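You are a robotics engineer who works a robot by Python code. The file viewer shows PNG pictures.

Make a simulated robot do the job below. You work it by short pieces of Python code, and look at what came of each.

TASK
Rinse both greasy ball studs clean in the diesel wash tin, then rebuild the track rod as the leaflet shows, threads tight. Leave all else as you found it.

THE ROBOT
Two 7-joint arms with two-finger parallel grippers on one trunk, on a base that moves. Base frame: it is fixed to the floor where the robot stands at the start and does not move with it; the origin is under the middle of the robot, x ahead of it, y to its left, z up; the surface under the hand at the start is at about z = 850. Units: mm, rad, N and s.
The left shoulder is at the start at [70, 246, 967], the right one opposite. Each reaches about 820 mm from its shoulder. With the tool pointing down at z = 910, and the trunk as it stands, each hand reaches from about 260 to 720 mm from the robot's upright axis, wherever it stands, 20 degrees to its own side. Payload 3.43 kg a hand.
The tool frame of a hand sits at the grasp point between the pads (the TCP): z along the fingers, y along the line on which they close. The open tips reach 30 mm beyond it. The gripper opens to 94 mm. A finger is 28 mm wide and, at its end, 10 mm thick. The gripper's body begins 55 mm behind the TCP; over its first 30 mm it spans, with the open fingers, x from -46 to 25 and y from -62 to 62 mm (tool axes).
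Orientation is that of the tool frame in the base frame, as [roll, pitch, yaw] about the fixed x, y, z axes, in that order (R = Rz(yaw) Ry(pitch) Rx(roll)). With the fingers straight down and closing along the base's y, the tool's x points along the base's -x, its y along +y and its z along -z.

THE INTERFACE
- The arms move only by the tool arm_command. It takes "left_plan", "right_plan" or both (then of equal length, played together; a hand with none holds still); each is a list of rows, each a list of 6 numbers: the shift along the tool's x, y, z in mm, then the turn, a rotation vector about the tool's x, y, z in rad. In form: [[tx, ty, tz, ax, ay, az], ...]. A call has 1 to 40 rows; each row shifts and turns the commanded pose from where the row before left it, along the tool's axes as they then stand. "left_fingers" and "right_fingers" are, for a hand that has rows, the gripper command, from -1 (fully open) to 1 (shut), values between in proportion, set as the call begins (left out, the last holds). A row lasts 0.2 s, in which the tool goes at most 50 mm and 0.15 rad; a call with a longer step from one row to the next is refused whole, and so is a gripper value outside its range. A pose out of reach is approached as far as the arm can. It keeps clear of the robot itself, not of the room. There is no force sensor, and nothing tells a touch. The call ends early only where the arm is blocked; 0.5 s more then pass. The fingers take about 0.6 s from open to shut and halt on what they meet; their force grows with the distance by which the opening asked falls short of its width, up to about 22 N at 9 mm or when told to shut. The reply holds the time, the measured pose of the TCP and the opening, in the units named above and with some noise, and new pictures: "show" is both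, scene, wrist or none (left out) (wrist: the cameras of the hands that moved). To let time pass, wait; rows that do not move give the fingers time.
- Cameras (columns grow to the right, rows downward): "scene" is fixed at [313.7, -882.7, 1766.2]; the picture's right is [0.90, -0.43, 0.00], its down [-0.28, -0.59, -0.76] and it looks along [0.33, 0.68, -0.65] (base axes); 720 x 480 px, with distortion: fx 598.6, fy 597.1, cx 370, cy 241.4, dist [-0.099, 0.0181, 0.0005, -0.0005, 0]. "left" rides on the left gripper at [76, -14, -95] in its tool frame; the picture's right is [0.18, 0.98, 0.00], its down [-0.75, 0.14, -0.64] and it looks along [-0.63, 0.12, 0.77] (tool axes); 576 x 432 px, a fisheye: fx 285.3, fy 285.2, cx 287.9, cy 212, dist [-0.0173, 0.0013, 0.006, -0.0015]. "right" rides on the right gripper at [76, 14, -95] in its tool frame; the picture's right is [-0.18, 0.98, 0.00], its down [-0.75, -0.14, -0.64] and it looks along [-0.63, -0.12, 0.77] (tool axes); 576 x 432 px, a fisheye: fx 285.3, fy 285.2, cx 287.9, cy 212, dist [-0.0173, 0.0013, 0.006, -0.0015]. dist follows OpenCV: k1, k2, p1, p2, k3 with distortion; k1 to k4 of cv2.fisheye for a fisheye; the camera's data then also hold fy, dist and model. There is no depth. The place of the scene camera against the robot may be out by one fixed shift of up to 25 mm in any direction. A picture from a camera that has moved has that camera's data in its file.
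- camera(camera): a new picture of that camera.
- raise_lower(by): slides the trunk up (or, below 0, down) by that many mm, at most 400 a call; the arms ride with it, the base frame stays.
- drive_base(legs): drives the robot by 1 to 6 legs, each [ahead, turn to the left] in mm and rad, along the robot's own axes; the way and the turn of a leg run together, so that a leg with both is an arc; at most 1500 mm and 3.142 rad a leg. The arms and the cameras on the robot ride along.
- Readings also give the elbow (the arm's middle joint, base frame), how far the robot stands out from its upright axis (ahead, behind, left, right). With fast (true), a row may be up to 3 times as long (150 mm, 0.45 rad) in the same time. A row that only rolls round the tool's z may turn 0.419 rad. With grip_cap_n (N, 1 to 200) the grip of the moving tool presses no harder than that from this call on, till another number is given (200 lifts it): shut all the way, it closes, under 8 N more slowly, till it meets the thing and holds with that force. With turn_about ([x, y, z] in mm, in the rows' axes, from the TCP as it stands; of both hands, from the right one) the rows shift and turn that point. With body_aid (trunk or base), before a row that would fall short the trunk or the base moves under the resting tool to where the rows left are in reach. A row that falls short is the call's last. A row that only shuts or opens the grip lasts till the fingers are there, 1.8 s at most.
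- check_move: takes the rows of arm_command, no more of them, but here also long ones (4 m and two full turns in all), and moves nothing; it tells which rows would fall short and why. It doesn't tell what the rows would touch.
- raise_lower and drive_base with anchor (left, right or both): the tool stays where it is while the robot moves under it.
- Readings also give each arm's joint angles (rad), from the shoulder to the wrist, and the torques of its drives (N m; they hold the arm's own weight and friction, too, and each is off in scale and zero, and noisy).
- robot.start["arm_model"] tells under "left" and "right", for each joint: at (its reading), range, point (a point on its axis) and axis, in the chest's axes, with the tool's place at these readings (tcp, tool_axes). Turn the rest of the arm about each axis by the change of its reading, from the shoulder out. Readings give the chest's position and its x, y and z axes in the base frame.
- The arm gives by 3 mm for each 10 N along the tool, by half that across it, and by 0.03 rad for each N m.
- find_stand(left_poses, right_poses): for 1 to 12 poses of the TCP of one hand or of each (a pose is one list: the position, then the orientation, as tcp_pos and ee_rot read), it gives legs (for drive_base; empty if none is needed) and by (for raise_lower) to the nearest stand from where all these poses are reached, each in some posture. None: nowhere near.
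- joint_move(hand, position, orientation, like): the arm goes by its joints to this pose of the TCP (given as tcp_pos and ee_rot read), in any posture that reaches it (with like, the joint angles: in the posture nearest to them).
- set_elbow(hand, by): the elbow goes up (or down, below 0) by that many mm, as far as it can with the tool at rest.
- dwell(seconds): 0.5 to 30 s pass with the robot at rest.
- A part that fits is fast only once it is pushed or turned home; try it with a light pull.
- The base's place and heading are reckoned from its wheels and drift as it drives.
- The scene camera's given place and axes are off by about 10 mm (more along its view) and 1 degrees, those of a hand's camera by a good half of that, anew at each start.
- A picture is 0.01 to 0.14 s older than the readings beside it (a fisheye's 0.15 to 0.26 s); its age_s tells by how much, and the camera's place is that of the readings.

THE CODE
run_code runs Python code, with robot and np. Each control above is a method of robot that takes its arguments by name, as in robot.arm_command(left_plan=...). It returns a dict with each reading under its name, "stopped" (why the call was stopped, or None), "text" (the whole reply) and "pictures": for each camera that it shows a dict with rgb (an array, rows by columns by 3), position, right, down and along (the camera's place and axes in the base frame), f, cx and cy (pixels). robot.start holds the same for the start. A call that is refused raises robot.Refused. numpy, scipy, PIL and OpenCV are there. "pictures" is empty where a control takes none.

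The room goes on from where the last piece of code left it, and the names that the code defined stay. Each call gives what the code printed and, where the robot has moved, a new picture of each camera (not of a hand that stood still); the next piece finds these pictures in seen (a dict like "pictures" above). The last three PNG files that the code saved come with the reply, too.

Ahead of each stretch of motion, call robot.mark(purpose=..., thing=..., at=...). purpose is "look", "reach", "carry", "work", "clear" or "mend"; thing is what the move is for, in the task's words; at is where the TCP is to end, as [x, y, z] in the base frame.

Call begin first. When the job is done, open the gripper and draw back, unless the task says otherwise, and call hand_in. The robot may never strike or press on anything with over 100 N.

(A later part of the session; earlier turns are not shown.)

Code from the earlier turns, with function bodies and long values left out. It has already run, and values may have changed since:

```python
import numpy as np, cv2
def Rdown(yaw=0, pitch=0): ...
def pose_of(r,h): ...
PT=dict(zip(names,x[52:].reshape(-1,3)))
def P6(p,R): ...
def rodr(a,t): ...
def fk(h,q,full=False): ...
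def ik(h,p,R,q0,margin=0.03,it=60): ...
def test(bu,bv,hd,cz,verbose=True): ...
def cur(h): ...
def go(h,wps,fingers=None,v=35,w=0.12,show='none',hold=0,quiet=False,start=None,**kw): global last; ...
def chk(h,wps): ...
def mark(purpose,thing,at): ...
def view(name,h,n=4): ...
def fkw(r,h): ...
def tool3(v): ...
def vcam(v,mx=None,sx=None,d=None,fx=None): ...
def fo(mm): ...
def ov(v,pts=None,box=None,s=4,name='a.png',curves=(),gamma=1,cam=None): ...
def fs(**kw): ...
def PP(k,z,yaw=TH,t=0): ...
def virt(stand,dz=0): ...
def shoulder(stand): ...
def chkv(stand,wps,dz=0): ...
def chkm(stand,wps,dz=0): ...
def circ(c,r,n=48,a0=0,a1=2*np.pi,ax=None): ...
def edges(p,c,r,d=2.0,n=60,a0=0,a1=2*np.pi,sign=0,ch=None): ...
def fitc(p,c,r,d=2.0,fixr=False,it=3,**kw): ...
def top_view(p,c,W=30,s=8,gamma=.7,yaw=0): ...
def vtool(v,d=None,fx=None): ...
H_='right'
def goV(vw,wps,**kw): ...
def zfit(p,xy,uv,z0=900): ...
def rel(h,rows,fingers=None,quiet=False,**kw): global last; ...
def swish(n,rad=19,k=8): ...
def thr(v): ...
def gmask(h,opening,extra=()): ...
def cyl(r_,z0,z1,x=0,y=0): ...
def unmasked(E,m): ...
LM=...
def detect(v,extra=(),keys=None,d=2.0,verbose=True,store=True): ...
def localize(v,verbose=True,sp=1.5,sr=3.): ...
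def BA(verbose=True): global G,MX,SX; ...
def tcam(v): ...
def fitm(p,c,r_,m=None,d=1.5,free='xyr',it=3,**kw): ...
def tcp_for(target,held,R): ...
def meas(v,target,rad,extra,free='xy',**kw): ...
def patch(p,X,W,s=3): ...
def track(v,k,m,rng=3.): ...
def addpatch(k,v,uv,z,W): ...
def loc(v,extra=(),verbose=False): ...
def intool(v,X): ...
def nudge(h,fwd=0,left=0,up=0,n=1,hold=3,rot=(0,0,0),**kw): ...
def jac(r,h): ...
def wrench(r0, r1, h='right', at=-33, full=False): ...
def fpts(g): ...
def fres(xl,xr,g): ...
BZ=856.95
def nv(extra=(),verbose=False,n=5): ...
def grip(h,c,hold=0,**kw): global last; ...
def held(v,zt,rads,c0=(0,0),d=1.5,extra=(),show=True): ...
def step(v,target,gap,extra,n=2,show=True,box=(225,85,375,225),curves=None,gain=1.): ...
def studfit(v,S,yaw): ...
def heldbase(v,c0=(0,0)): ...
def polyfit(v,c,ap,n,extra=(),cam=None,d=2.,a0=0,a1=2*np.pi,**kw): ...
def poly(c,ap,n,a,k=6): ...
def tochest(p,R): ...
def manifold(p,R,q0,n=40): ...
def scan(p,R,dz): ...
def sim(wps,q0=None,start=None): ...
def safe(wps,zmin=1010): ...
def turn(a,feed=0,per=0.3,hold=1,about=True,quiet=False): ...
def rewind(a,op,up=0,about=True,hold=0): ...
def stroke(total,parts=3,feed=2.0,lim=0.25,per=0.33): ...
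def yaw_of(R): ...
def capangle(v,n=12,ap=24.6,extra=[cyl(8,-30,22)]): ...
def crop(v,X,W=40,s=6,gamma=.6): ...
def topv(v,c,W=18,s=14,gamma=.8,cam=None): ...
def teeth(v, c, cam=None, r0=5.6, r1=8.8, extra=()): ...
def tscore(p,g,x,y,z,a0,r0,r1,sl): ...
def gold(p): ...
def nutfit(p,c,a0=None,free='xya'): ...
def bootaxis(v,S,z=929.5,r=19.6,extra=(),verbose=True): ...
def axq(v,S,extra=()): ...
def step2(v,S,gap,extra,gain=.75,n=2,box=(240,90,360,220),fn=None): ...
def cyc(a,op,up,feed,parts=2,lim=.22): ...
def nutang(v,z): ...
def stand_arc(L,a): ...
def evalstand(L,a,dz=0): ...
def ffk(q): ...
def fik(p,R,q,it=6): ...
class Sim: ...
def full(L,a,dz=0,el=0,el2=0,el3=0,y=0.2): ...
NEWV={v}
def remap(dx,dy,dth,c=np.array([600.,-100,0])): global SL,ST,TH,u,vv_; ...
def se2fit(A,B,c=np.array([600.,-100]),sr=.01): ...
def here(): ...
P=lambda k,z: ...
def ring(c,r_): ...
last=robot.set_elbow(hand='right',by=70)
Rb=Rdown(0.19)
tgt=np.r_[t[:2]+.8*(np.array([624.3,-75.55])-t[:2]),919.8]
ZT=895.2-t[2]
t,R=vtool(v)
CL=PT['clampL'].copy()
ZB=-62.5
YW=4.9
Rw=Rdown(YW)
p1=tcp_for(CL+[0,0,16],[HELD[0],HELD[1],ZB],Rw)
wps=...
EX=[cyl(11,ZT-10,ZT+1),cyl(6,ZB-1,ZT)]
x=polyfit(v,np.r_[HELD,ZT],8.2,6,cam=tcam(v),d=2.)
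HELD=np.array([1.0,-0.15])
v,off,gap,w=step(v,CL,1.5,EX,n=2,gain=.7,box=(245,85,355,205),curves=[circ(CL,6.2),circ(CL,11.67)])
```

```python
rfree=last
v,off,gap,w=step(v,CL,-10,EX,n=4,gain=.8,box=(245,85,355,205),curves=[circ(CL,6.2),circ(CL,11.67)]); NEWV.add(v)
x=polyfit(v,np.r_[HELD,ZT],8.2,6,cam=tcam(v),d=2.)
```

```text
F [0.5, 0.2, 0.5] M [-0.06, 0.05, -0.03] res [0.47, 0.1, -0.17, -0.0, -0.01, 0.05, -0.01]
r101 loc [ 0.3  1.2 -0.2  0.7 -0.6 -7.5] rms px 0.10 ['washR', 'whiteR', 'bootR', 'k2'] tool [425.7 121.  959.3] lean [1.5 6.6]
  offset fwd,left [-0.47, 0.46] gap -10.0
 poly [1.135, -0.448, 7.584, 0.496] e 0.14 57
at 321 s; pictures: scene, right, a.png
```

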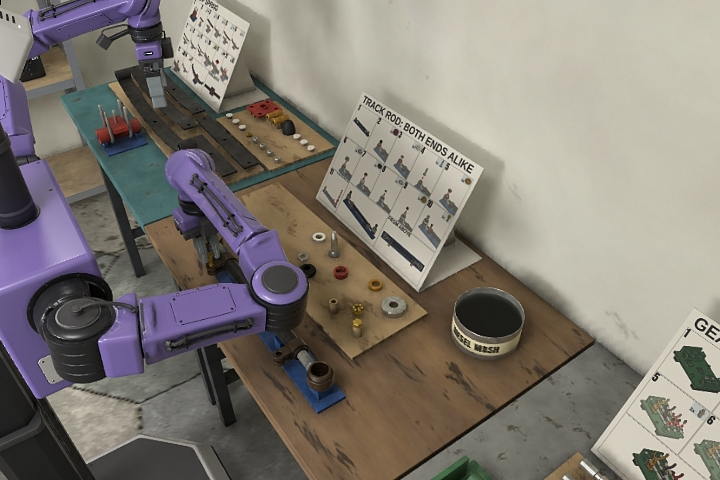

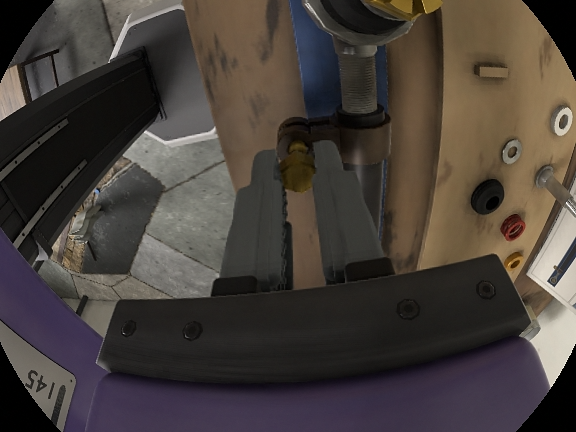

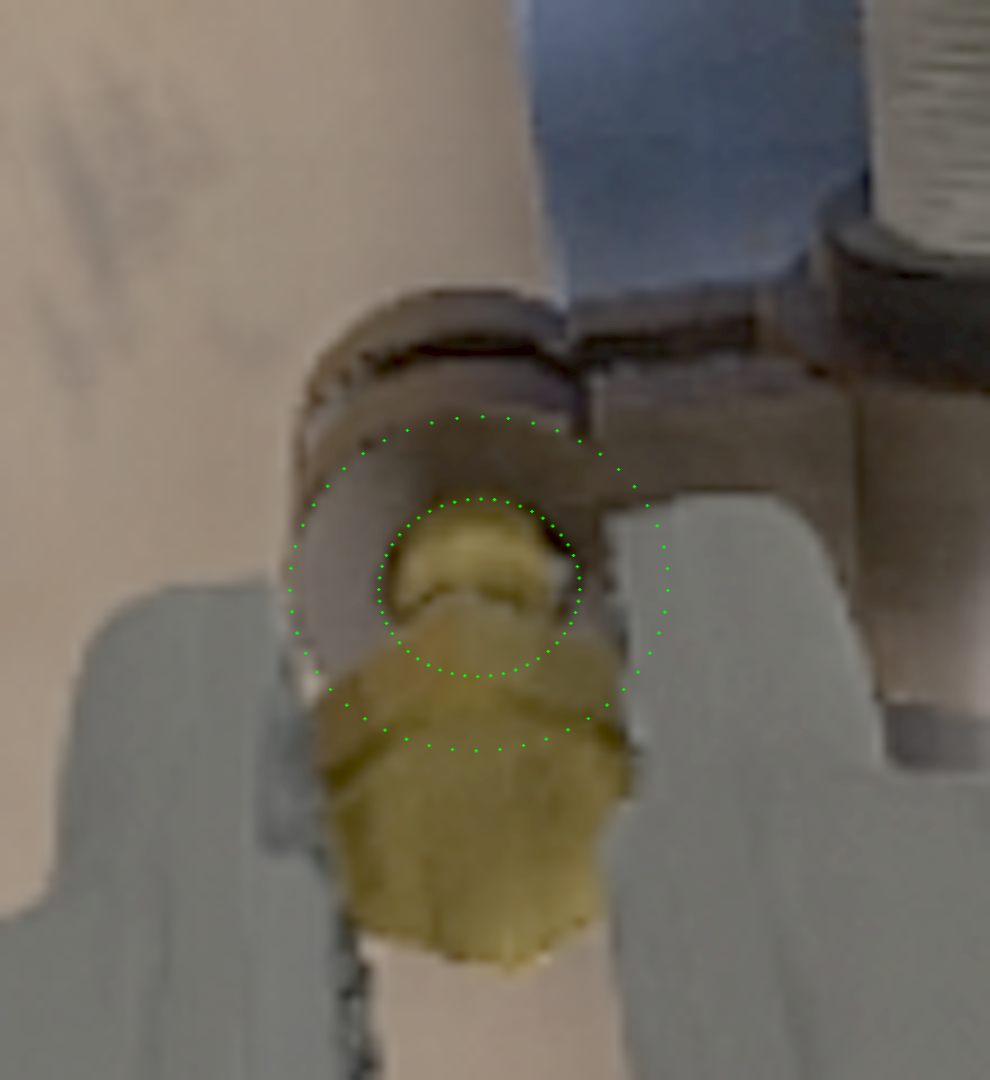

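```python
v,off,gap,w=step(v,CL,-17,EX,n=3,gain=.6,show=False); NEWV.add(v)
while wrench(rfree,last,at=ZB)[2]<3.5 and gap>-25:
    v,off,gap,w=step(v,CL,gap-4,EX,n=2,gain=.4,show=False); NEWV.add(v)
x=polyfit(v,np.r_[HELD,ZT],8.2,6,cam=tcam(v),d=2.); print(last['right_joint angles'],last['right_elbow'])
ov(v,{},(245,85,355,205),9,gamma=.6,curves=[circ(CL,6.2),circ(CL,11.67)])
```

```text
F [-0.8, 1.3, -0.3] M [-0.34, -0.16, -0.0] res [-0.59, -0.16, 0.21, -0.04, 0.01, -0.06, 0.01]
r102 loc [ 0.4  0.2  0.2  0.4  5.5 -7.8] rms px 0.21 ['washR', 'bootR', 'clampL', 'k2'] tool [426.9 121.4 953.1] lean [-4.3  6.3]
  offset fwd,left [-0.25, -0.45] gap -16.1
F [-0.3, 1.5, 0.2] M [-0.4, -0.11, -0.03] res [-0.12, -0.05, 0.04, -0.04, 0.01, -0.01, 0.0]
F [-0.3, 0.5, 0.2] M [-0.13, -0.16, 0.01] res [0.26, 0.01, -0.09, -0.02, 0.0, 0.02, -0.0]
r103 loc [ 0.3  0.9 -0.1  0.1  1.2 -7. ] rms px 0.11 ['washR', 'bootR', 'clampL', 'k2'] tool [426.6 121.6 948.2] lean [-0.9  5.8]
  offset fwd,left [-0.13, -0.42] gap -21.1
F [-0.6, 1.9, 0.3] M [-0.53, -0.27, -0.02] res [0.14, -0.04, -0.05, -0.07, 0.01, 0.01, -0.0]
F [2.1, 2.1, 6.0] M [-0.08, 0.02, 0.02] res [-0.05, -0.01, 0.02, -0.01, 0.0, -0.0, 0.0]
r104 loc [ 0.1  0.6 -0.2  0.  -0.4 -6.9] rms px 0.06 ['washR', 'bootR', 'k2'] tool [426.2 121.2 946.2] lean [2.5 4. ]
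  offset fwd,left [-0.48, -0.05] gap -23.1
F [1.4, 4.0, 6.4] M [-0.61, -0.25, -0.0] res [0.09, -0.04, -0.03, -0.07, 0.01, 0.0, -0.0]
 poly [1.139, -0.314, 7.634, 0.484] e 0.08 53
[1.4, 0.288, 1.766, 1.976, -0.888, -2.206, -2.309] [476.1, -206.9, 1074.2]
at 324 s; pictures: scene, right, a.png
```

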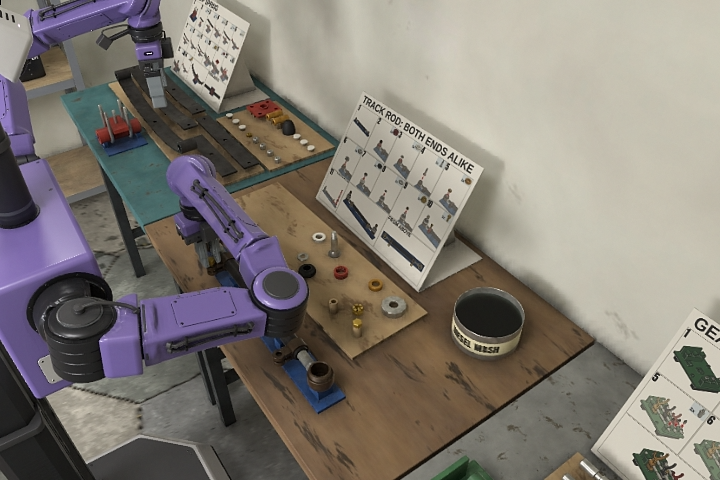

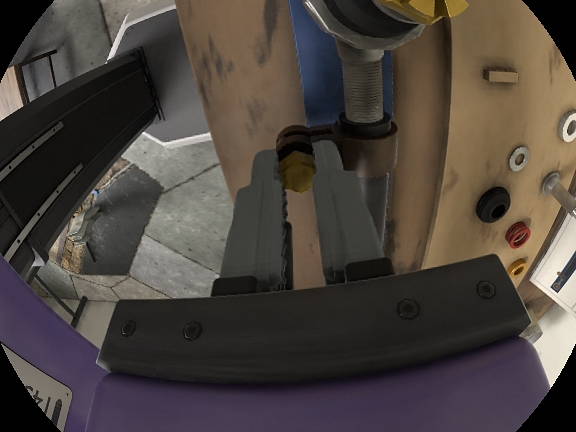

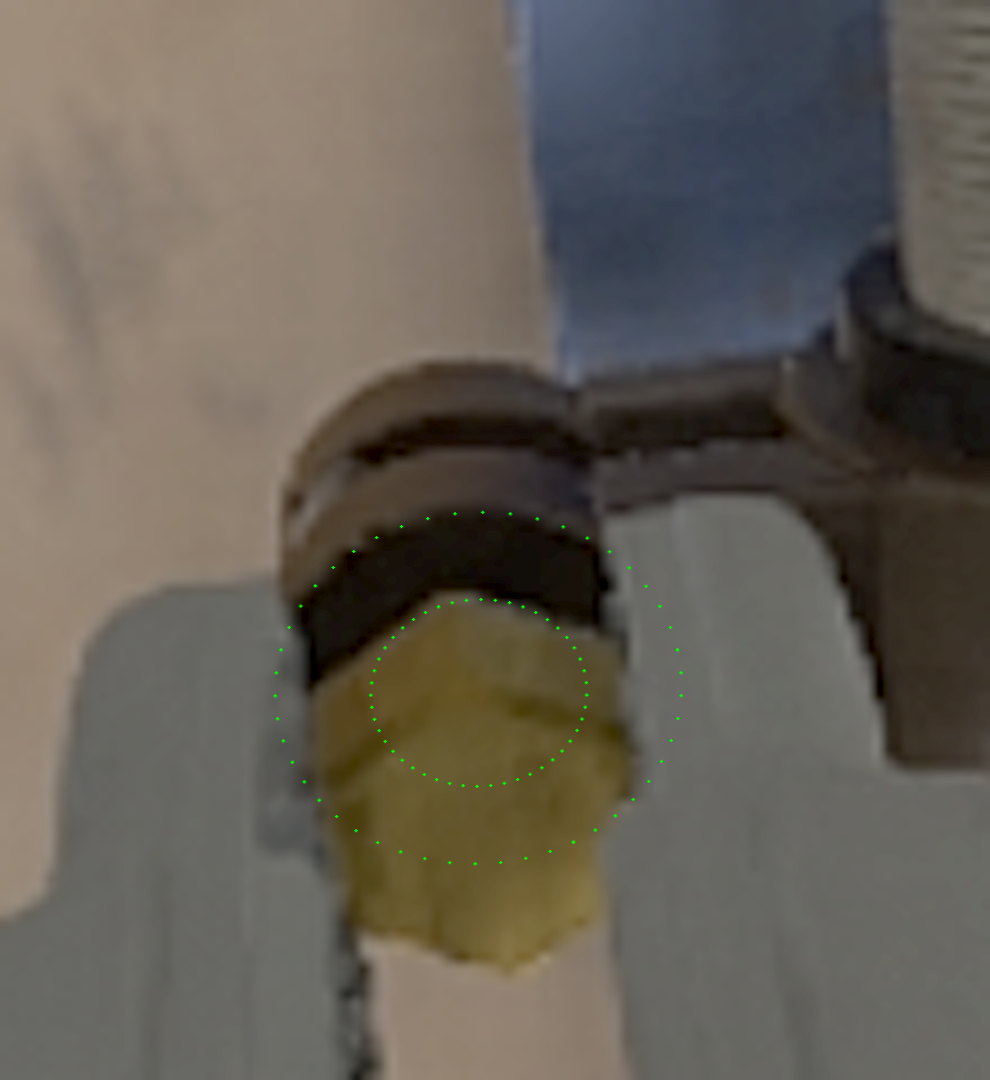

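```python
mark('work','left clamp bolt',[426.2,121,941])
s=Sim(here(),0,last['right_joint angles']); y0=s.y; s.tag='a'; s.to(s.p,y0-5.85); print(s.q.round(2)); s.tag='b'; s.to(s.p,y0-5.85+2*np.pi); print(s.q.round(2),s.rep())
HELD=np.array([0.8,-0.2])
tight=stroke(5.85,parts=2,feed=0.8,lim=0.2)
v=nv(EX); NEWV.add(v); print(intool(v,CL)); x=polyfit(v,np.r_[HELD,ZT],8.2,6,cam=tcam(v),d=2.); print(tight,last['right_joint angles'],last['right_elbow'])
ov(v,{},(245,85,355,205),8,gamma=.6,curves=[circ(CL,11.67)])
```

```text
[ 2.6 -0.1  0.9  2.  -0.3 -1.   2.6]
[ 1.3  0.3  1.8  2.  -0.9 -2.4 -2.7] {'a': (np.float64(0.35), 2, 1088), 'b': (np.float64(0.4), 2, 1048)}
t 327.0 q7 0.26 tau7 0.01 z 946.3 946.3 xy [427.6 118.9] open 15.9 F [-0.0, 7.6, 6.5] M [-1.93, -0.23, 0.0] res [0.27, 0.11, -0.06, 0.21, -0.04, 0.03, 0.0]
t 329.3 q7 2.58 tau7 0.03 z 944.9 943.8 xy [426.7 119.9] open 15.9 F [-8.2, -27.6, 7.5] M [6.34, -2.52, 0.02] res [2.07, -0.99, -0.16, 0.61, -0.03, 0.18, -0.0]
r105 loc [ 0.3  1.1 -0.   0.2  0.1  7. ] rms px 0.08 ['washR', 'k2'] tool [426.  121.3 944.5] lean [3.6 4.8]
[  0.5  -0.4 -37.7]
 poly [1.239, -0.427, 7.614, 0.451] e 0.14 62
False [2.543, -0.04, 0.876, 1.976, -0.347, -0.955, 2.583] [360.4, -136.8, 1341.9]
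at 329 s; pictures: scene, right, a.png
```

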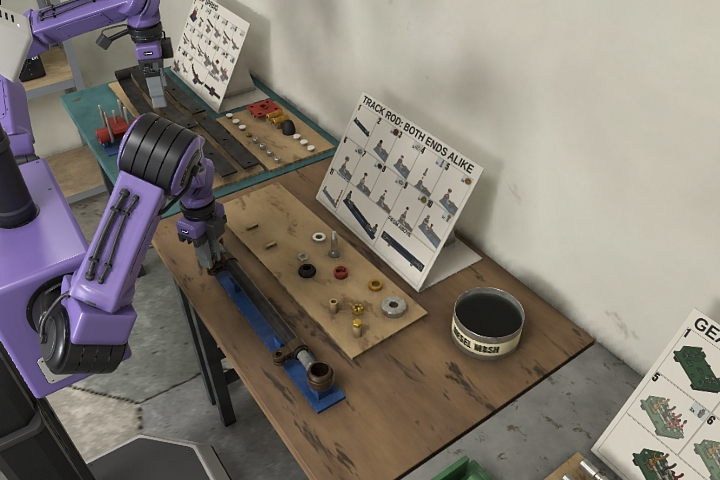

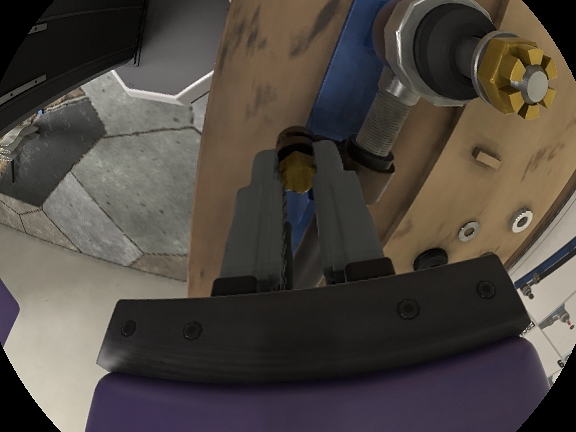

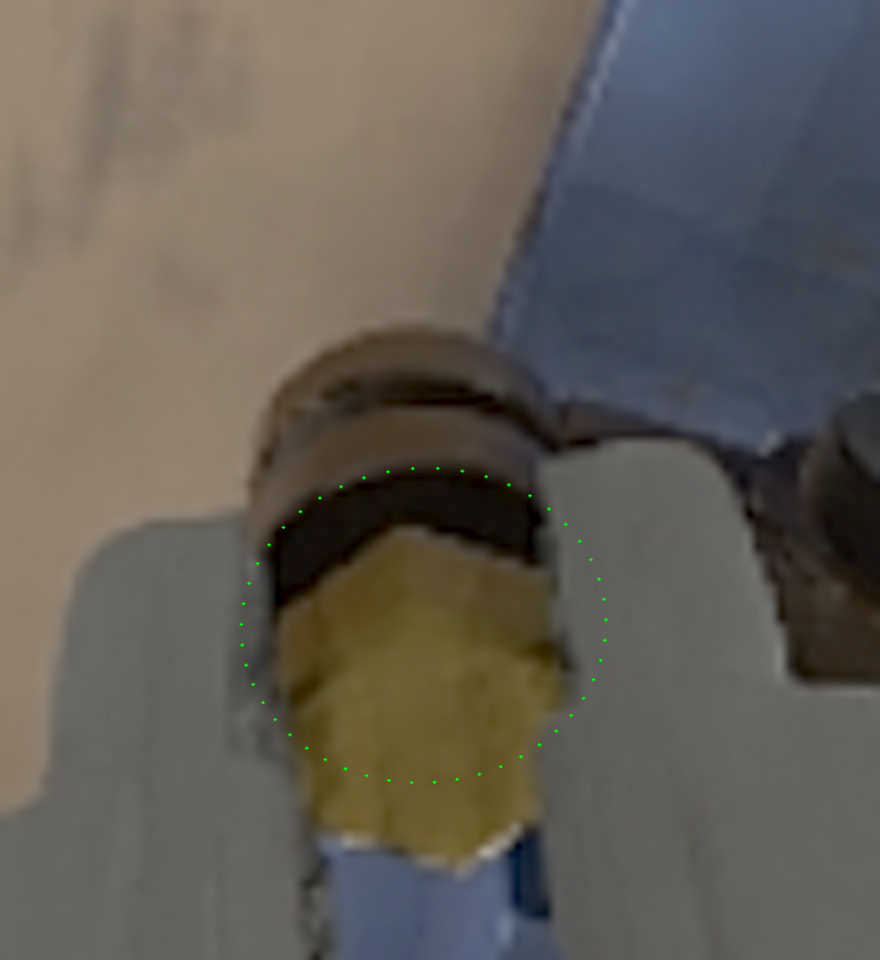

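```python
def turn(a,feed=0,per=0.3,hold=1,about=True,quiet=False):
    n=int(np.ceil(abs(a)/per)); rows=[[0,0,0,0,0,a/n]]*n
    if feed: rows=[[0,0,feed,0,0,0]]+rows
    kw=dict(turn_about=[float(-HELD[0]),float(HELD[1]),0.]) if about else {}
    r=rel(H_,rows+[[0]*6]*hold,quiet=True,**kw); t,R=pose_of(r,H_); tf=fkw(r,H_)[0]
    if not quiet: print('t',r['t'],'q7 %.2f'%r[H_+'_joint angles'][6],'tau7',r[H_+'_joint torques'][6],'z %.1f %.1f'%(t[2],tf[2]),'xy',t[:2],'open',r[H_+'_opening'])
    return r
tight=cyc(2*np.pi,27,2.8,1.5,parts=2,lim=.15)
v=nv(EX); NEWV.add(v); print(intool(v,CL)); x=polyfit(v,np.r_[HELD,ZT-1],8.2,6,cam=tcam(v),d=2.); print(tight,last['right_joint angles'],last['right_elbow'])
ov(v,{},(245,85,355,205),8,gamma=.6,curves=[circ(CL,11.67)])
```

```text
rewound q [1.306, 0.269, 1.852, 1.977, -0.857, -2.347, -2.662] elbow [472.4, -200.9, 1048.7] [425.0, 120.5, 947.5] 26.9
open 16.0 [425.5, 120.5, 947.4] None
t 336.5 q7 0.07 tau7 0.02 z 948.4 946.8 xy [427.1 119.2] open 16.0
t 339.0 q7 2.59 tau7 0.03 z 945.4 946.1 xy [426.7 120.1] open 16.0
r106 loc [ 0.1  0.9  0.1 -0.   0.2  5.9] rms px 0.07 ['washR', 'whiteR', 'k2'] tool [426.2 121.4 945.4] lean [-2.8  7. ]
[  0.7  -0.4 -38.7]
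 poly [0.557, -0.179, 7.446, 0.482] e 0.15 58
False [2.532, -0.024, 0.885, 1.976, -0.358, -0.967, 2.594] [363.8, -136.0, 1345.1]
at 339 s; pictures: scene, a.png
```

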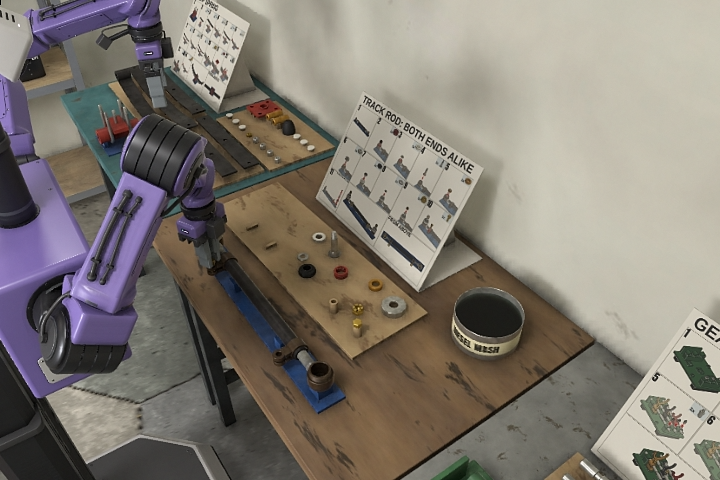

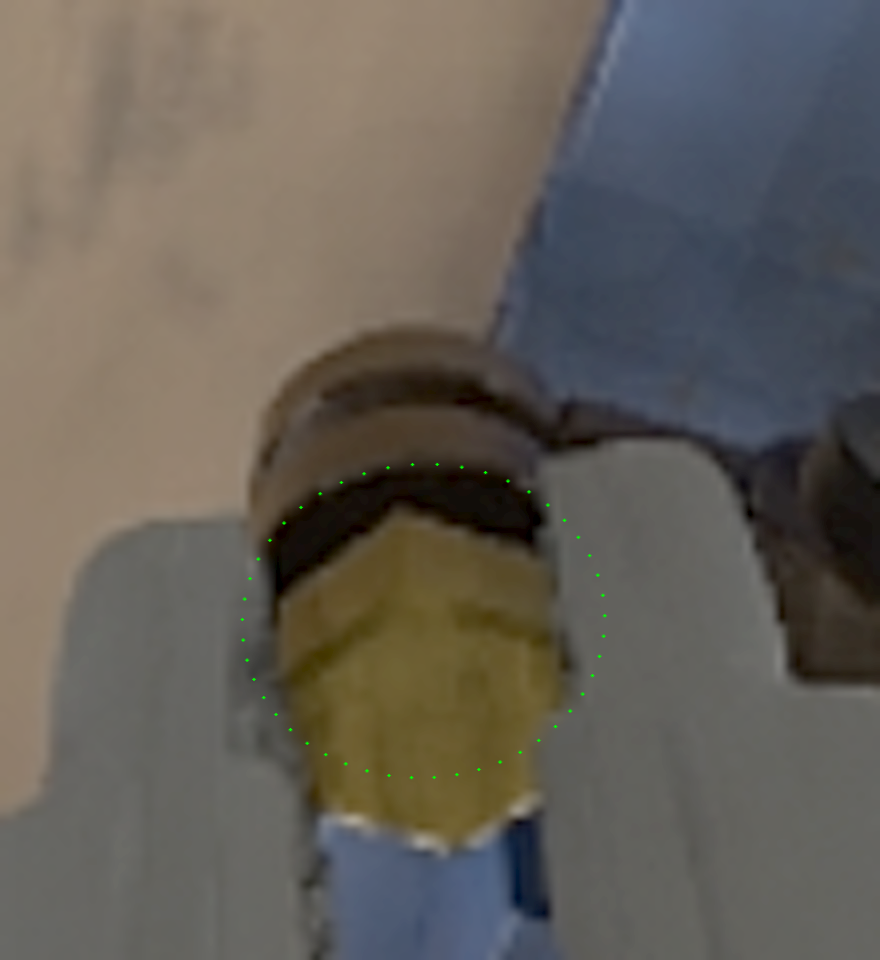

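```python
tight=cyc(2*np.pi,27,-1.0,1.5,parts=3,lim=.13)
v=nv(EX); NEWV.add(v); print(intool(v,CL)); x=polyfit(v,np.r_[HELD,ZT-1],8.2,6,cam=tcam(v),d=2.); print(tight,last['right_joint angles'],last['right_elbow'])
ov(v,{},(245,85,355,205),8,gamma=.6,curves=[circ(CL,11.67)])
```

```text
rewound q [1.286, 0.267, 1.848, 1.974, -0.874, -2.351, -2.67] elbow [470.7, -199.4, 1048.4] [426.2, 120.6, 942.8] 27.0
open 16.2 [426.3, 120.4, 943.1] None
t 345.5 q7 -0.84 tau7 0.0 z 943.5 943.3 xy [426.4 119.2] open 16.2
t 347.4 q7 0.99 tau7 0.01 z 942.5 942.6 xy [423.7 120.1] open 16.2
t 349.3 q7 2.61 tau7 0.03 z 942.6 943.6 xy [426.2 119.5] open 16.2
r107 loc [-1.3  0.9  2.2  0.3 -1.   3.1] rms px 0.07 ['whiteR', 'k2'] tool [424.9 121.5 945. ] lean [2.6 7.8]
[  1.4   0.4 -38.3]
 poly [1.744, -0.397, 7.659, 0.473] e 0.12 58
False [2.517, -0.019, 0.89, 1.979, -0.387, -0.965, 2.613] [366.1, -141.1, 1340.4]
at 349 s; pictures: scene, right, a.png
```

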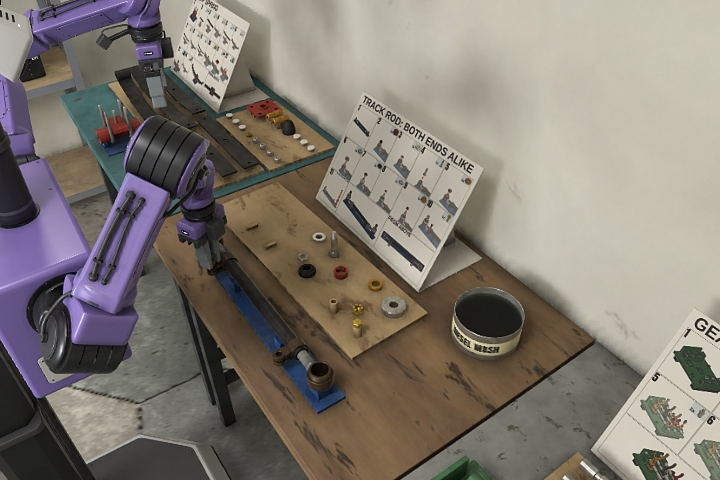

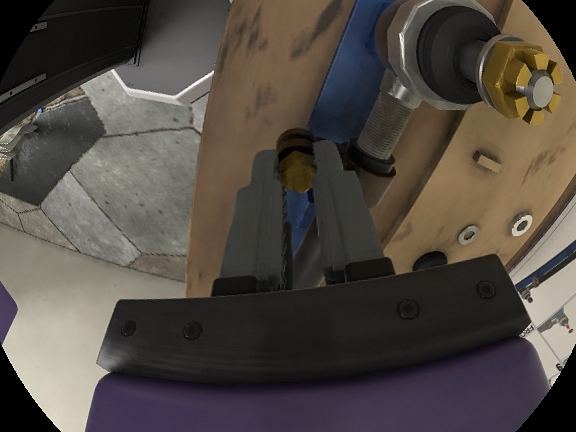

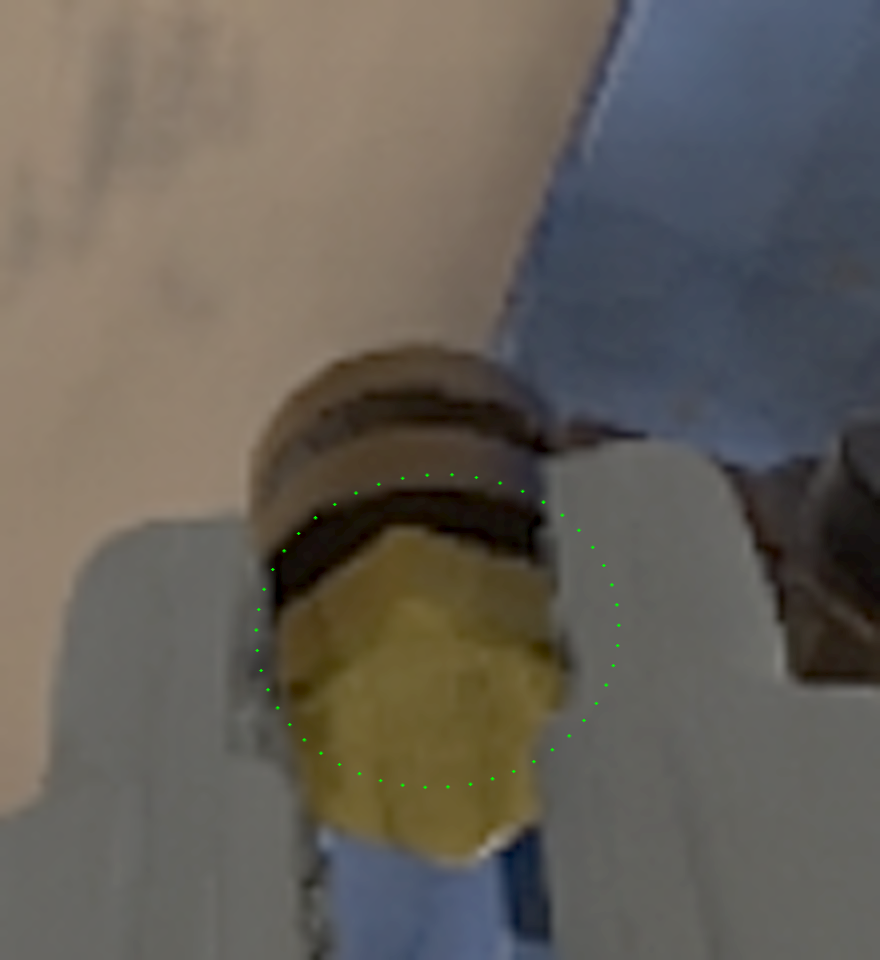

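```python
tight=cyc(2*np.pi,27,0.6,1.2,parts=4,lim=.11)
v=nv(EX); NEWV.add(v); print(intool(v,CL)); x=polyfit(v,np.r_[HELD,ZT-1],8.2,6,cam=tcam(v),d=2.); print(tight,last['right_joint angles'],last['right_elbow'])
ov(v,{},(245,85,355,205),8,gamma=.6,curves=[circ(CL,11.67)])
```

```text
rewound q [1.285, 0.264, 1.85, 1.974, -0.873, -2.358, -2.667] elbow [472.0, -202.3, 1042.8] [425.1, 120.5, 943.6] 27.1
open 16.1 [425.0, 120.3, 943.3] None
t 356.0 q7 -1.31 tau7 0.02 z 942.8 943.0 xy [426.9 120.6] open 16.1
t 357.5 q7 0.10 tau7 0.0 z 941.5 943.0 xy [426.8 119.6] open 16.1
t 358.9 q7 1.44 tau7 0.0 z 942.1 942.9 xy [426.1 119.5] open 16.1
t 360.5 q7 2.63 tau7 0.05 z 940.0 942.0 xy [426.1 121.7] open 16.1
r108 loc [-0.2  1.1  0.   0.4 -0.1  1.1] rms px 0.11 ['washR', 'whiteR', 'k2'] tool [425.7 121.6 941.2] lean [3.3 7.5]
[  1.1  -0.3 -34.4]
 poly [1.018, -0.235, 8.488, 0.516] e 0.12 63
False [2.51, -0.016, 0.894, 1.983, -0.403, -0.967, 2.628] [368.2, -142.8, 1337.1]
at 361 s; pictures: scene, a.png
```

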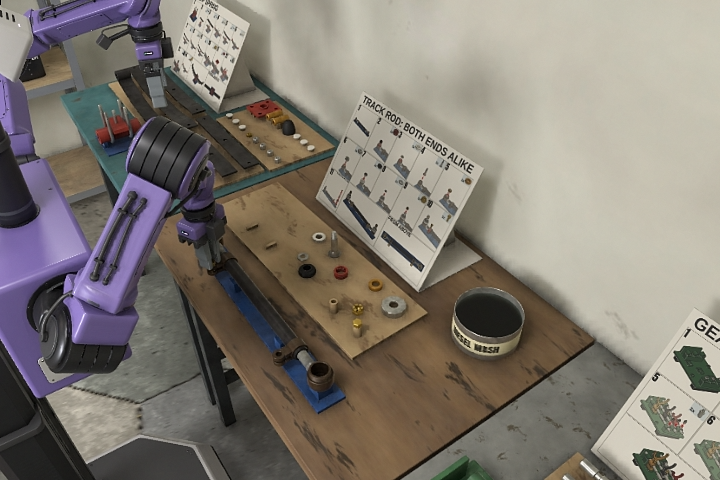

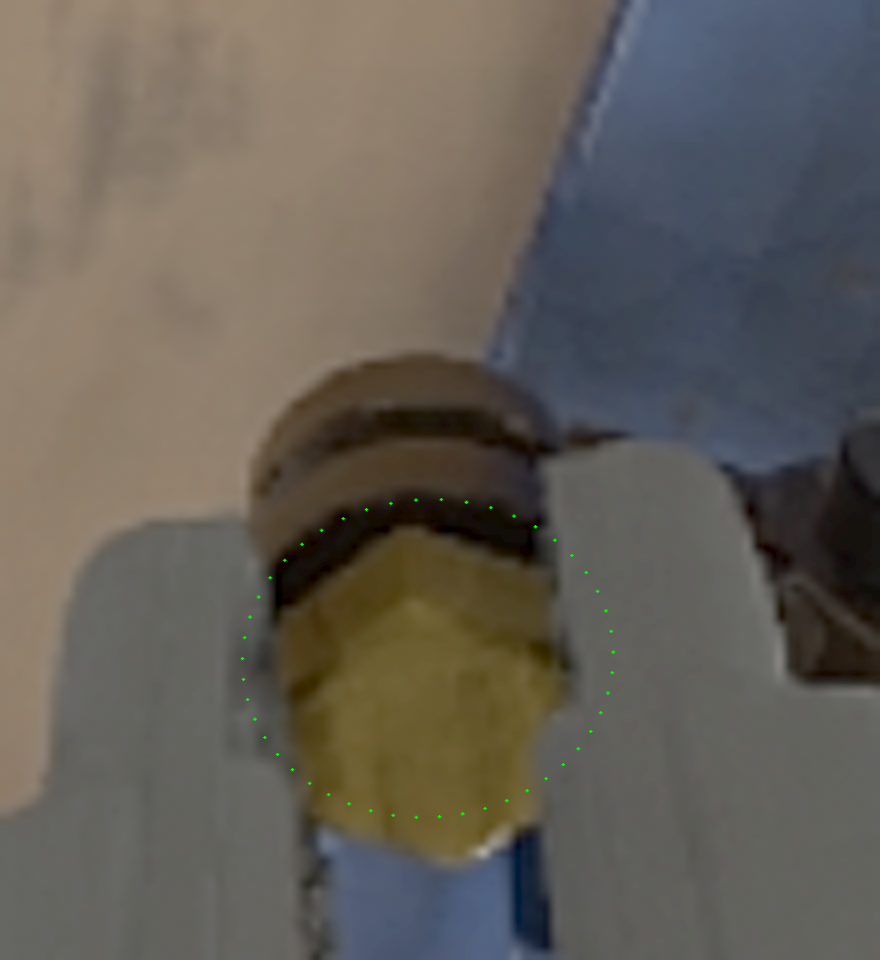

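```python
def boltang(v):
    x=polyfit(v,np.r_[HELD,ZT],8.2,6,cam=tcam(v),d=2.); return (x[3]+yaw_of(vtool(v)[1]))%(np.pi/3)
rewind(5*np.pi/3,27,0.8); grip(H_,1); tight=stroke(5*np.pi/3,parts=5,feed=.5,lim=.11)
v=nv(EX); NEWV.add(v); print(intool(v,CL),boltang(v)); print(tight,last['right_joint angles'],last['right_elbow'])
ov(v,{},(245,85,355,205),8,gamma=.6,curves=[circ(CL,11.67)])
```

```text
rewound q [1.452, 0.302, 1.707, 1.976, -0.913, -2.108, -1.763] elbow [478.6, -207.1, 1086.3] [426.7, 121.7, 942.7] 26.9
open 16.1 [426.8, 121.7, 942.7] None
t 366.3 q7 -0.84 tau7 0.09 z 942.7 942.0 xy [426.7 120.4] open 18.1
t 367.6 q7 0.09 tau7 0.08 z 942.7 942.6 xy [426.2 120.5] open 18.3
t 368.9 q7 1.00 tau7 0.08 z 941.5 943.2 xy [425.1 119.1] open 18.2
t 370.1 q7 1.85 tau7 0.08 z 942.0 942.2 xy [424.8 119.6] open 18.4
t 371.4 q7 2.63 tau7 0.09 z 941.4 942.2 xy [426.2 119.1] open 18.4
r109 loc [-0.3  0.7 -0.4  0.2  0.3 -1.1] rms px 0.03 ['whiteR', 'k2'] tool [425.3 120.8 941.6] lean [-2.7  8.4]
 poly [0.166, 0.031, 7.586, 0.1] e 0.11 71
[  0.8   0.7 -34.8] 0.20745763324412636
False [2.494, -0.003, 0.899, 1.979, -0.414, -0.979, 2.628] [372.0, -142.5, 1339.0]
at 371 s; pictures: scene, a.png
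```

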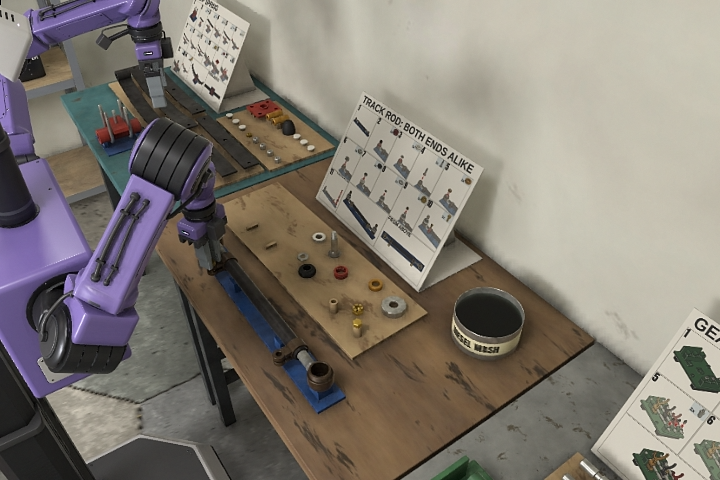

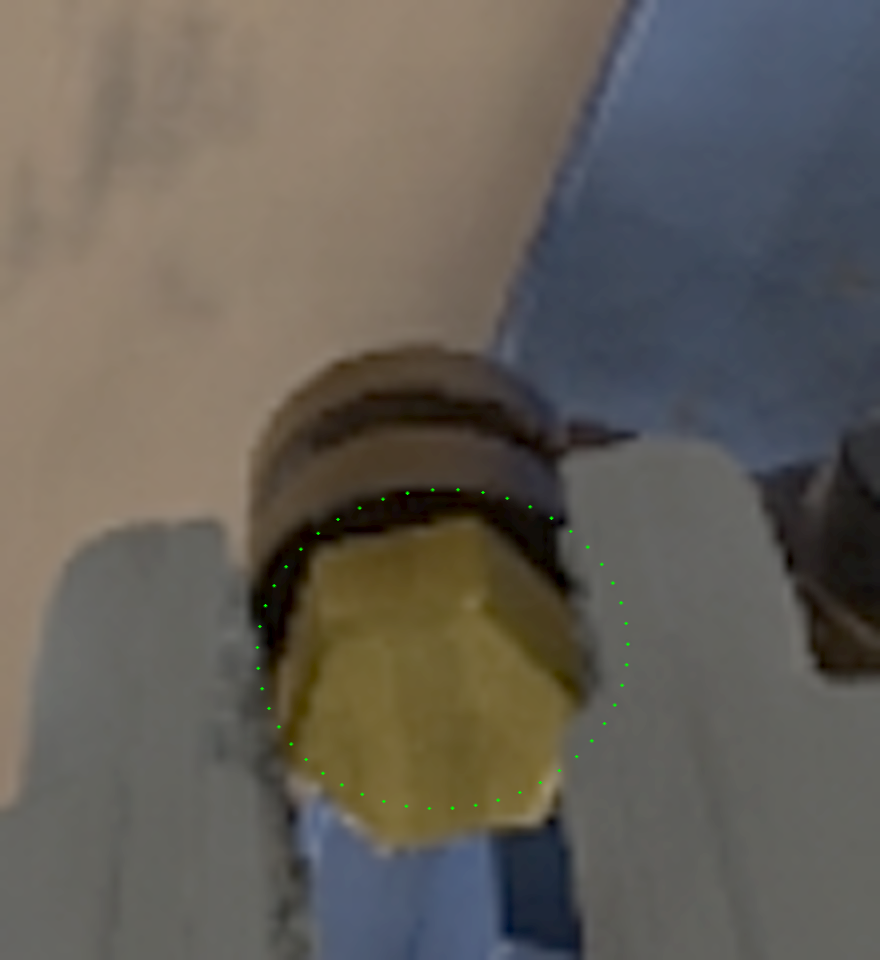

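```python
turn(0.33,per=.17,hold=3)
v=nv(EX); NEWV.add(v); print(boltang(v))
ov(v,{},(245,85,355,205),6,gamma=.6)
```

```text
t 372.7 q7 2.81 tau7 -0.07 z 942.6 942.1 xy [425.8 120.8] open 16.7
r110 loc [ 0.8  0.5 -0.5  0.4 -0.3 -7.3] rms px 0.10 ['washR', 'whiteR', 'bootR', 'k2'] tool [426.2 121.7 942.1] lean [-1.8  8.9]
 poly [0.269, -0.055, 7.477, 0.451] e 0.12 61
0.2133231854119857
at 373 s; pictures: scene, right, a.png
```

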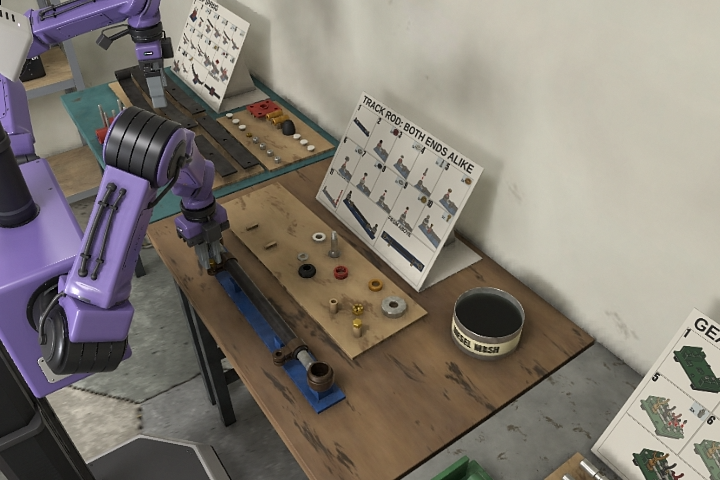

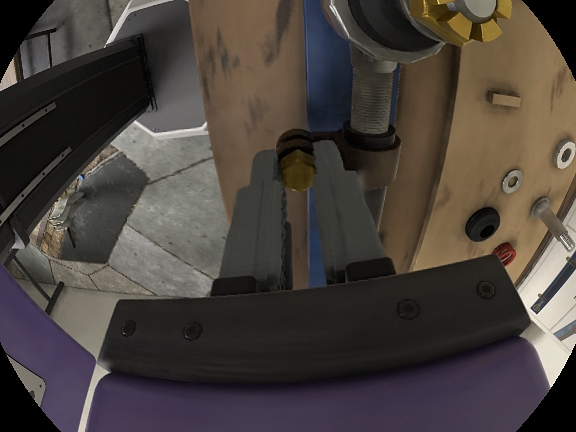

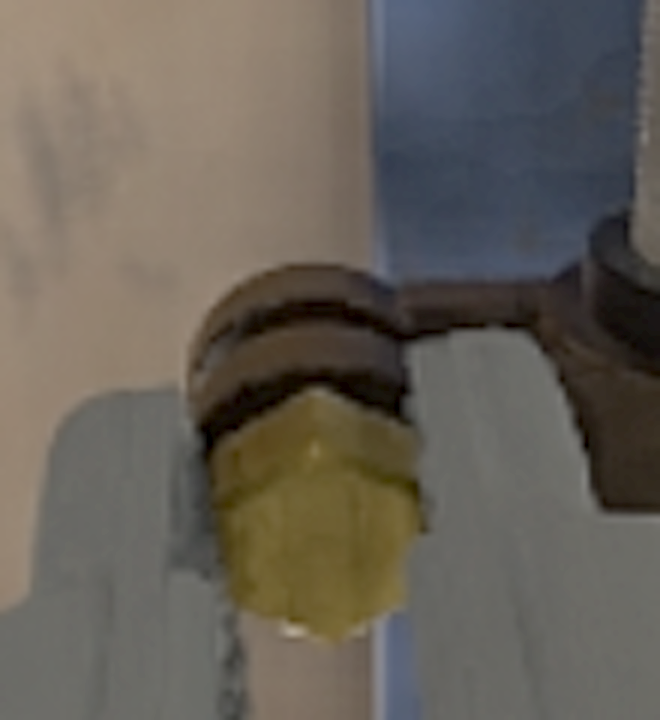

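```python
def rest(y,el2=0,el3=0):
    s=Sim(here(),0,last['right_joint angles']); s.to(s.p+[0,0,30])
    if el2: s.elbow(el2)
    s.part('red',P('redR',892),P('sockR',952),y,985); s.part('wh',P('whiteR',890),P('sockR',952),y,985)
    s.part('st',P('stud2',937),P('sockR',989),y,1015); s.part('or',P('orR',894),P('sockR',952),y,1025)
    s.part('cap',P('capR',894),P('sockR',948),y,1025,True); s.part('boot',P('bootR',891),P('sockR',960),y); s.part('wa',P('washR',889),P('sockR',989),y)
    s.part('nut',P('nutR',891),P('sockR',997),y,1030,True)
    if el3: s.elbow(el3)
    s.part('bR',P('boltR',920),P('clampR',935),y,985,True)
    return s
for y in (0.,0.2,0.5,0.8):
    for el2 in (0,-40):
        s=rest(y,el2,60); print(y,el2,{k:(float(x[0]),x[1],x[2]) for k,x in s.rep().items()})
```

```text
0.0 0 {'': (0.32, 1, 1361), 'red': (0.08, 1, 1151), 'wh': (-0.0, 1, 1147), 'st': (-0.07, 1, 1177), 'or': (-0.08, 1, 1163), 'cap': (0.25, 1, 1124), 'boot': (0.31, 4, 1126), 'wa': (0.33, 4, 1132), 'nut': (0.33, 4, 1124), 'bR': (0.11, 4, 1131)}
0.0 -40 {'': (0.32, 1, 1361), 'red': (0.31, 4, 1129), 'wh': (0.27, 2, 1131), 'st': (0.33, 4, 1142), 'or': (0.28, 1, 1136), 'cap': (0.31, 4, 1123), 'boot': (0.31, 4, 1124), 'wa': (0.33, 4, 1129), 'nut': (0.33, 4, 1121), 'bR': (0.11, 4, 1131)}
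0.2 0 {'': (0.32, 1, 1361), 'red': (0.2, 1, 1143), 'wh': (0.09, 1, 1145), 'st': (-0.03, 1, 1170), 'or': (-0.07, 1, 1160), 'cap': (0.26, 1, 1125), 'boot': (0.31, 4, 1126), 'wa': (0.33, 4, 1132), 'nut': (0.33, 4, 1124), 'bR': (0.11, 4, 1130)}
0.2 -40 {'': (0.32, 1, 1361), 'red': (0.31, 4, 1128), 'wh': (0.28, 2, 1129), 'st': (0.33, 4, 1139), 'or': (0.31, 4, 1133), 'cap': (0.31, 4, 1122), 'boot': (0.31, 4, 1117), 'wa': (0.33, 4, 1119), 'nut': (0.33, 4, 1120), 'bR': (0.11, 4, 1130)}
0.5 0 {'': (0.32, 1, 1361), 'red': (0.31, 4, 1136), 'wh': (0.24, 2, 1140), 'st': (0.08, 1, 1158), 'or': (-0.01, 1, 1152), 'cap': (0.28, 1, 1125), 'boot': (0.31, 4, 1125), 'wa': (0.33, 4, 1131), 'nut': (0.33, 4, 1123), 'bR': (0.11, 4, 1129)}
0.5 -40 {'': (0.32, 1, 1361), 'red': (0.31, 4, 1126), 'wh': (0.28, 2, 1124), 'st': (0.33, 4, 1136), 'or': (0.31, 4, 1130), 'cap': (0.31, 4, 1121), 'boot': (0.31, 4, 1100), 'wa': (0.33, 4, 1103), 'nut': (0.33, 4, 1107), 'bR': (0.11, 4, 1129)}
0.8 0 {'': (0.32, 1, 1361), 'red': (0.31, 4, 1132), 'wh': (0.26, 2, 1135), 'st': (0.24, 1, 1148), 'or': (0.12, 1, 1143), 'cap': (0.31, 4, 1124), 'boot': (0.31, 4, 1124), 'wa': (0.33, 4, 1128), 'nut': (0.33, 4, 1122), 'bR': (0.11, 4, 1129)}
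0.8 -40 {'': (0.32, 1, 1361), 'red': (0.31, 4, 1125), 'wh': (0.29, 2, 1119), 'st': (0.33, 4, 1133), 'or': (0.31, 4, 1127), 'cap': (0.31, 4, 1120), 'boot': (0.31, 4, 1081), 'wa': (0.33, 4, 1085), 'nut': (0.17, 3, 1088), 'bR': (0.11, 4, 1128)}
at 373 s; pictures: none, as the robot has not moved
```

```python
Rr=Rdown(0.5); Rp=PT['redR'].copy()
mark('clear','left clamp bolt',[426,121,975])
rel(H_,[[0]*6,[0,0,-15,0,0,0],[0,0,-18,0,0,0]],fingers=fo(28),quiet=True)
mark('reach','right red spring',P('redR',892.5))
last=robot.set_elbow(hand='right',by=-35); print(last['right_elbow'],last['right_joint angles'],last['stopped'])
wps=[([560,62,975],Rdown(-.3)),([668,21,932],Rdown(.42)),(P('redR',911),Rr,16)]
safe(wps)
go(H_,wps,fingers=fo(46),hold=3,w=.14)
v=nv(verbose=True); NEWV.add(v)
for r_ in (11.,15.4): x,q,E=meas(v,Rp,r_,(),free='xyr')
ov(v,{},(235,90,365,220),8,gamma=.7,curves=[circ(Rp,11),circ(Rp,15.4)])
```

```text
[359.9, -156.8, 1346.1] [2.548, 0.04, 0.941, 1.967, -0.335, -1.079, 2.962] None
every row is in reach | elbow min z 1176 [1.83, 0.37, 1.12, 1.27, -0.76, -1.57, 0.92]
right t 378.8 pos [683.6  17.1 911.8] err [ 2.2 -0.1  0.8] roterr [-6.7 -1.4 -6.4] open 46.3 q [1.871, 0.347, 1.052, 1.271, -0.717, -1.531, 0.895]
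washR d [-0.1  0.2] r [6.43, 12.65] e 0.10 110 
whiteR d [-0.1 -0. ] r [7.84, 15.36] e 0.20 120 
orR d [0.6 0. ] r [8.89] e 0.06 60 
redR d [-0.1 -0. ] r [10.17] e 0.23 40 
bootR d [ 0.2 -0.2] r [8.51] e 0.01 57 
capR d [-0.2  0. ] r [9.59] e 0.14 59 
r111 loc [ 0.1 -0.4  0.5 -1.1  0.3 -5.2] rms px 0.30 ['washR', 'whiteR', 'orR', 'redR', 'bootR', 'capR'] tool [681.8  17.  912.2] lean [-1.4 -7.5]
world [682.39, 16.91, 870.79, 11.06] e 0.10 60 in tool (fwd,left,up) [0.67, -0.11, -41.44]
world [682.29, 16.96, 870.79, 15.44] e 0.11 59 in tool (fwd,left,up) [0.61, -0.02, -41.44]
at 379 s; pictures: scene, right, a.png
```

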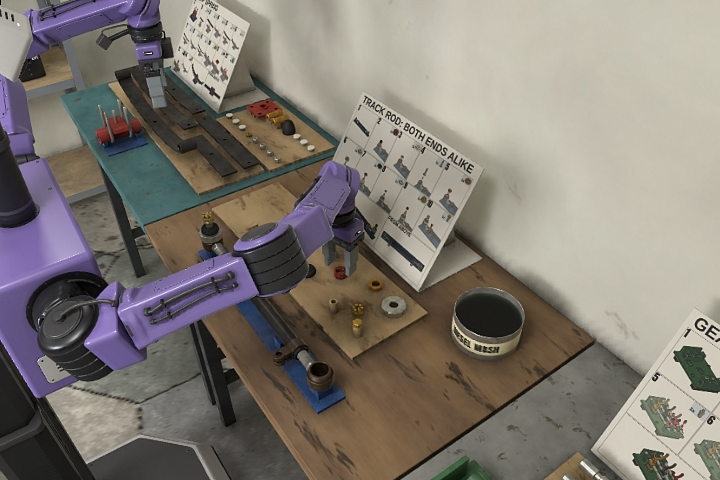

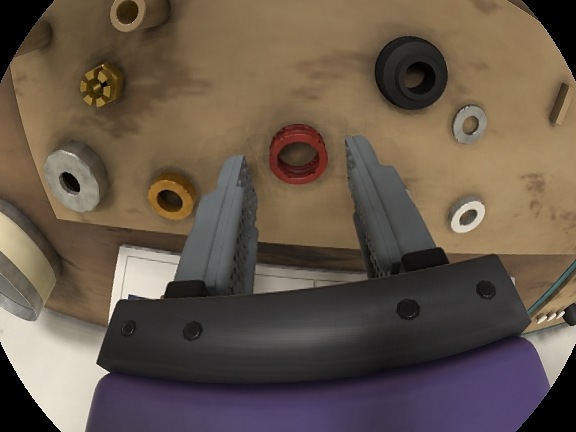

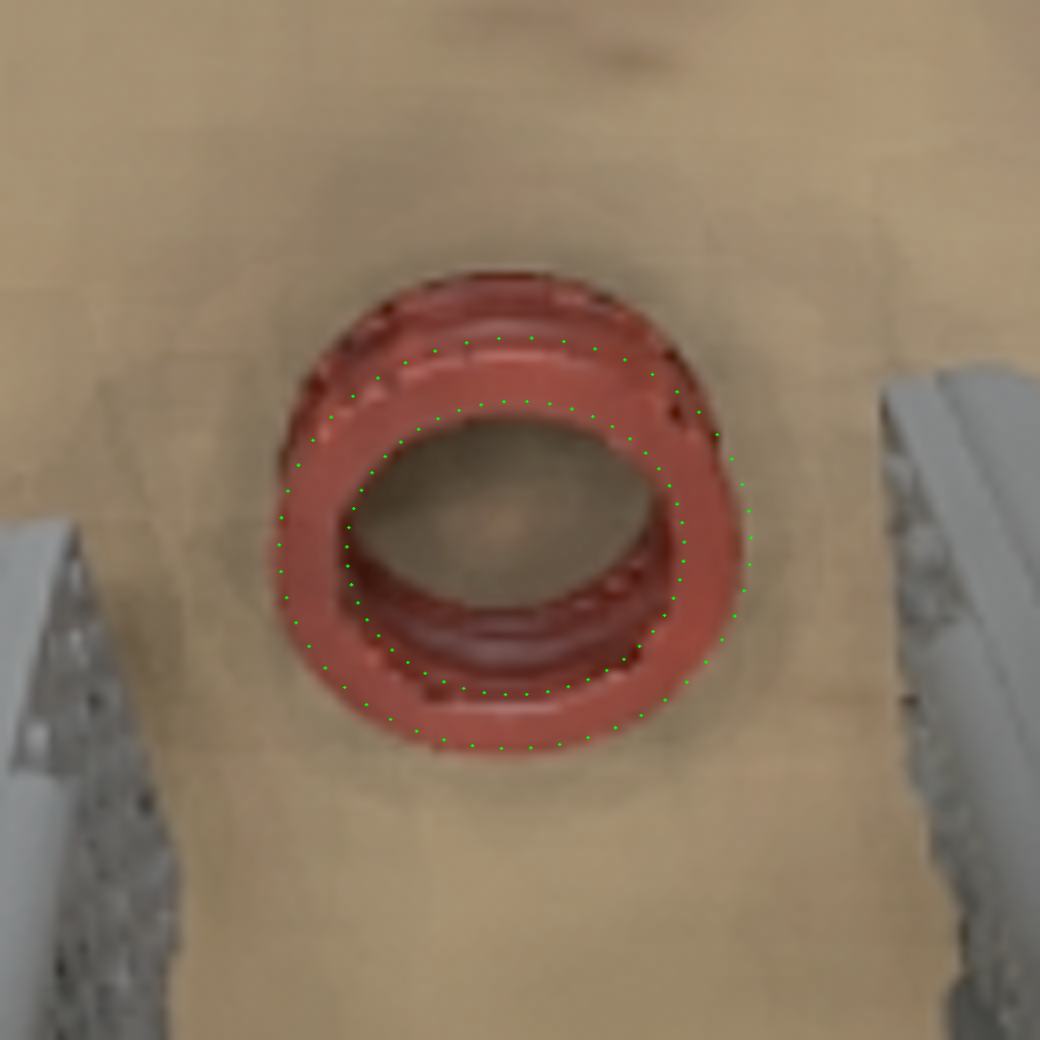

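```python
t,R=vtool(v); tgt=np.r_[t[:2]+.8*(x[:2]-t[:2]),894.3]
goV(v,[(tgt,Rr,9)],fingers=fo(42),hold=2)
grip(H_,1,hold=2)
del LM['redR']; NEWV=set(); remap(0,0,.0058); 
v=nv([cyl(17,-39,-21)]); t,R=vtool(v); print(t)
ZT=870.8-t[2]; ZB=BZ-t[2]
HELD=held(v,ZT,[11.05,15.4]); print(HELD,ZT,ZB)
ov(v,{},(235,100,365,230),7,gamma=.7,curves=[circ(np.r_[HELD,ZT],11.05),circ(np.r_[HELD,ZT],15.4),circ(np.r_[HELD,ZB],15.4)],cam=tcam(v))
```

```text
right t 379.7 pos [683.  17. 894.] err [ 0.8  0.  -0.3] roterr [ 6.6 -6.6  9.6] open 42.4 q [1.838, 0.36, 1.061, 1.281, -0.764, -1.491, 0.874]
open 29.5 [683.2, 16.9, 893.7] None
r112 loc [-1.4  0.7  0.2 -1.  -0.4  0.3] rms px 0.33 ['washR', 'whiteR', 'orR', 'bootR', 'capR'] tool [680.7  17.6 893.8] lean [6.3 5.3]
[680.7  17.6 893.8]
 held [0.75, -0.22, -23.0, 10.98] e 0.12 56
 held [0.61, -0.23, -23.0, 15.35] e 0.10 31
[ 0.7 -0.2] -23.002967172232616 -36.852967172232525
at 381 s; pictures: scene, right, a.png
```

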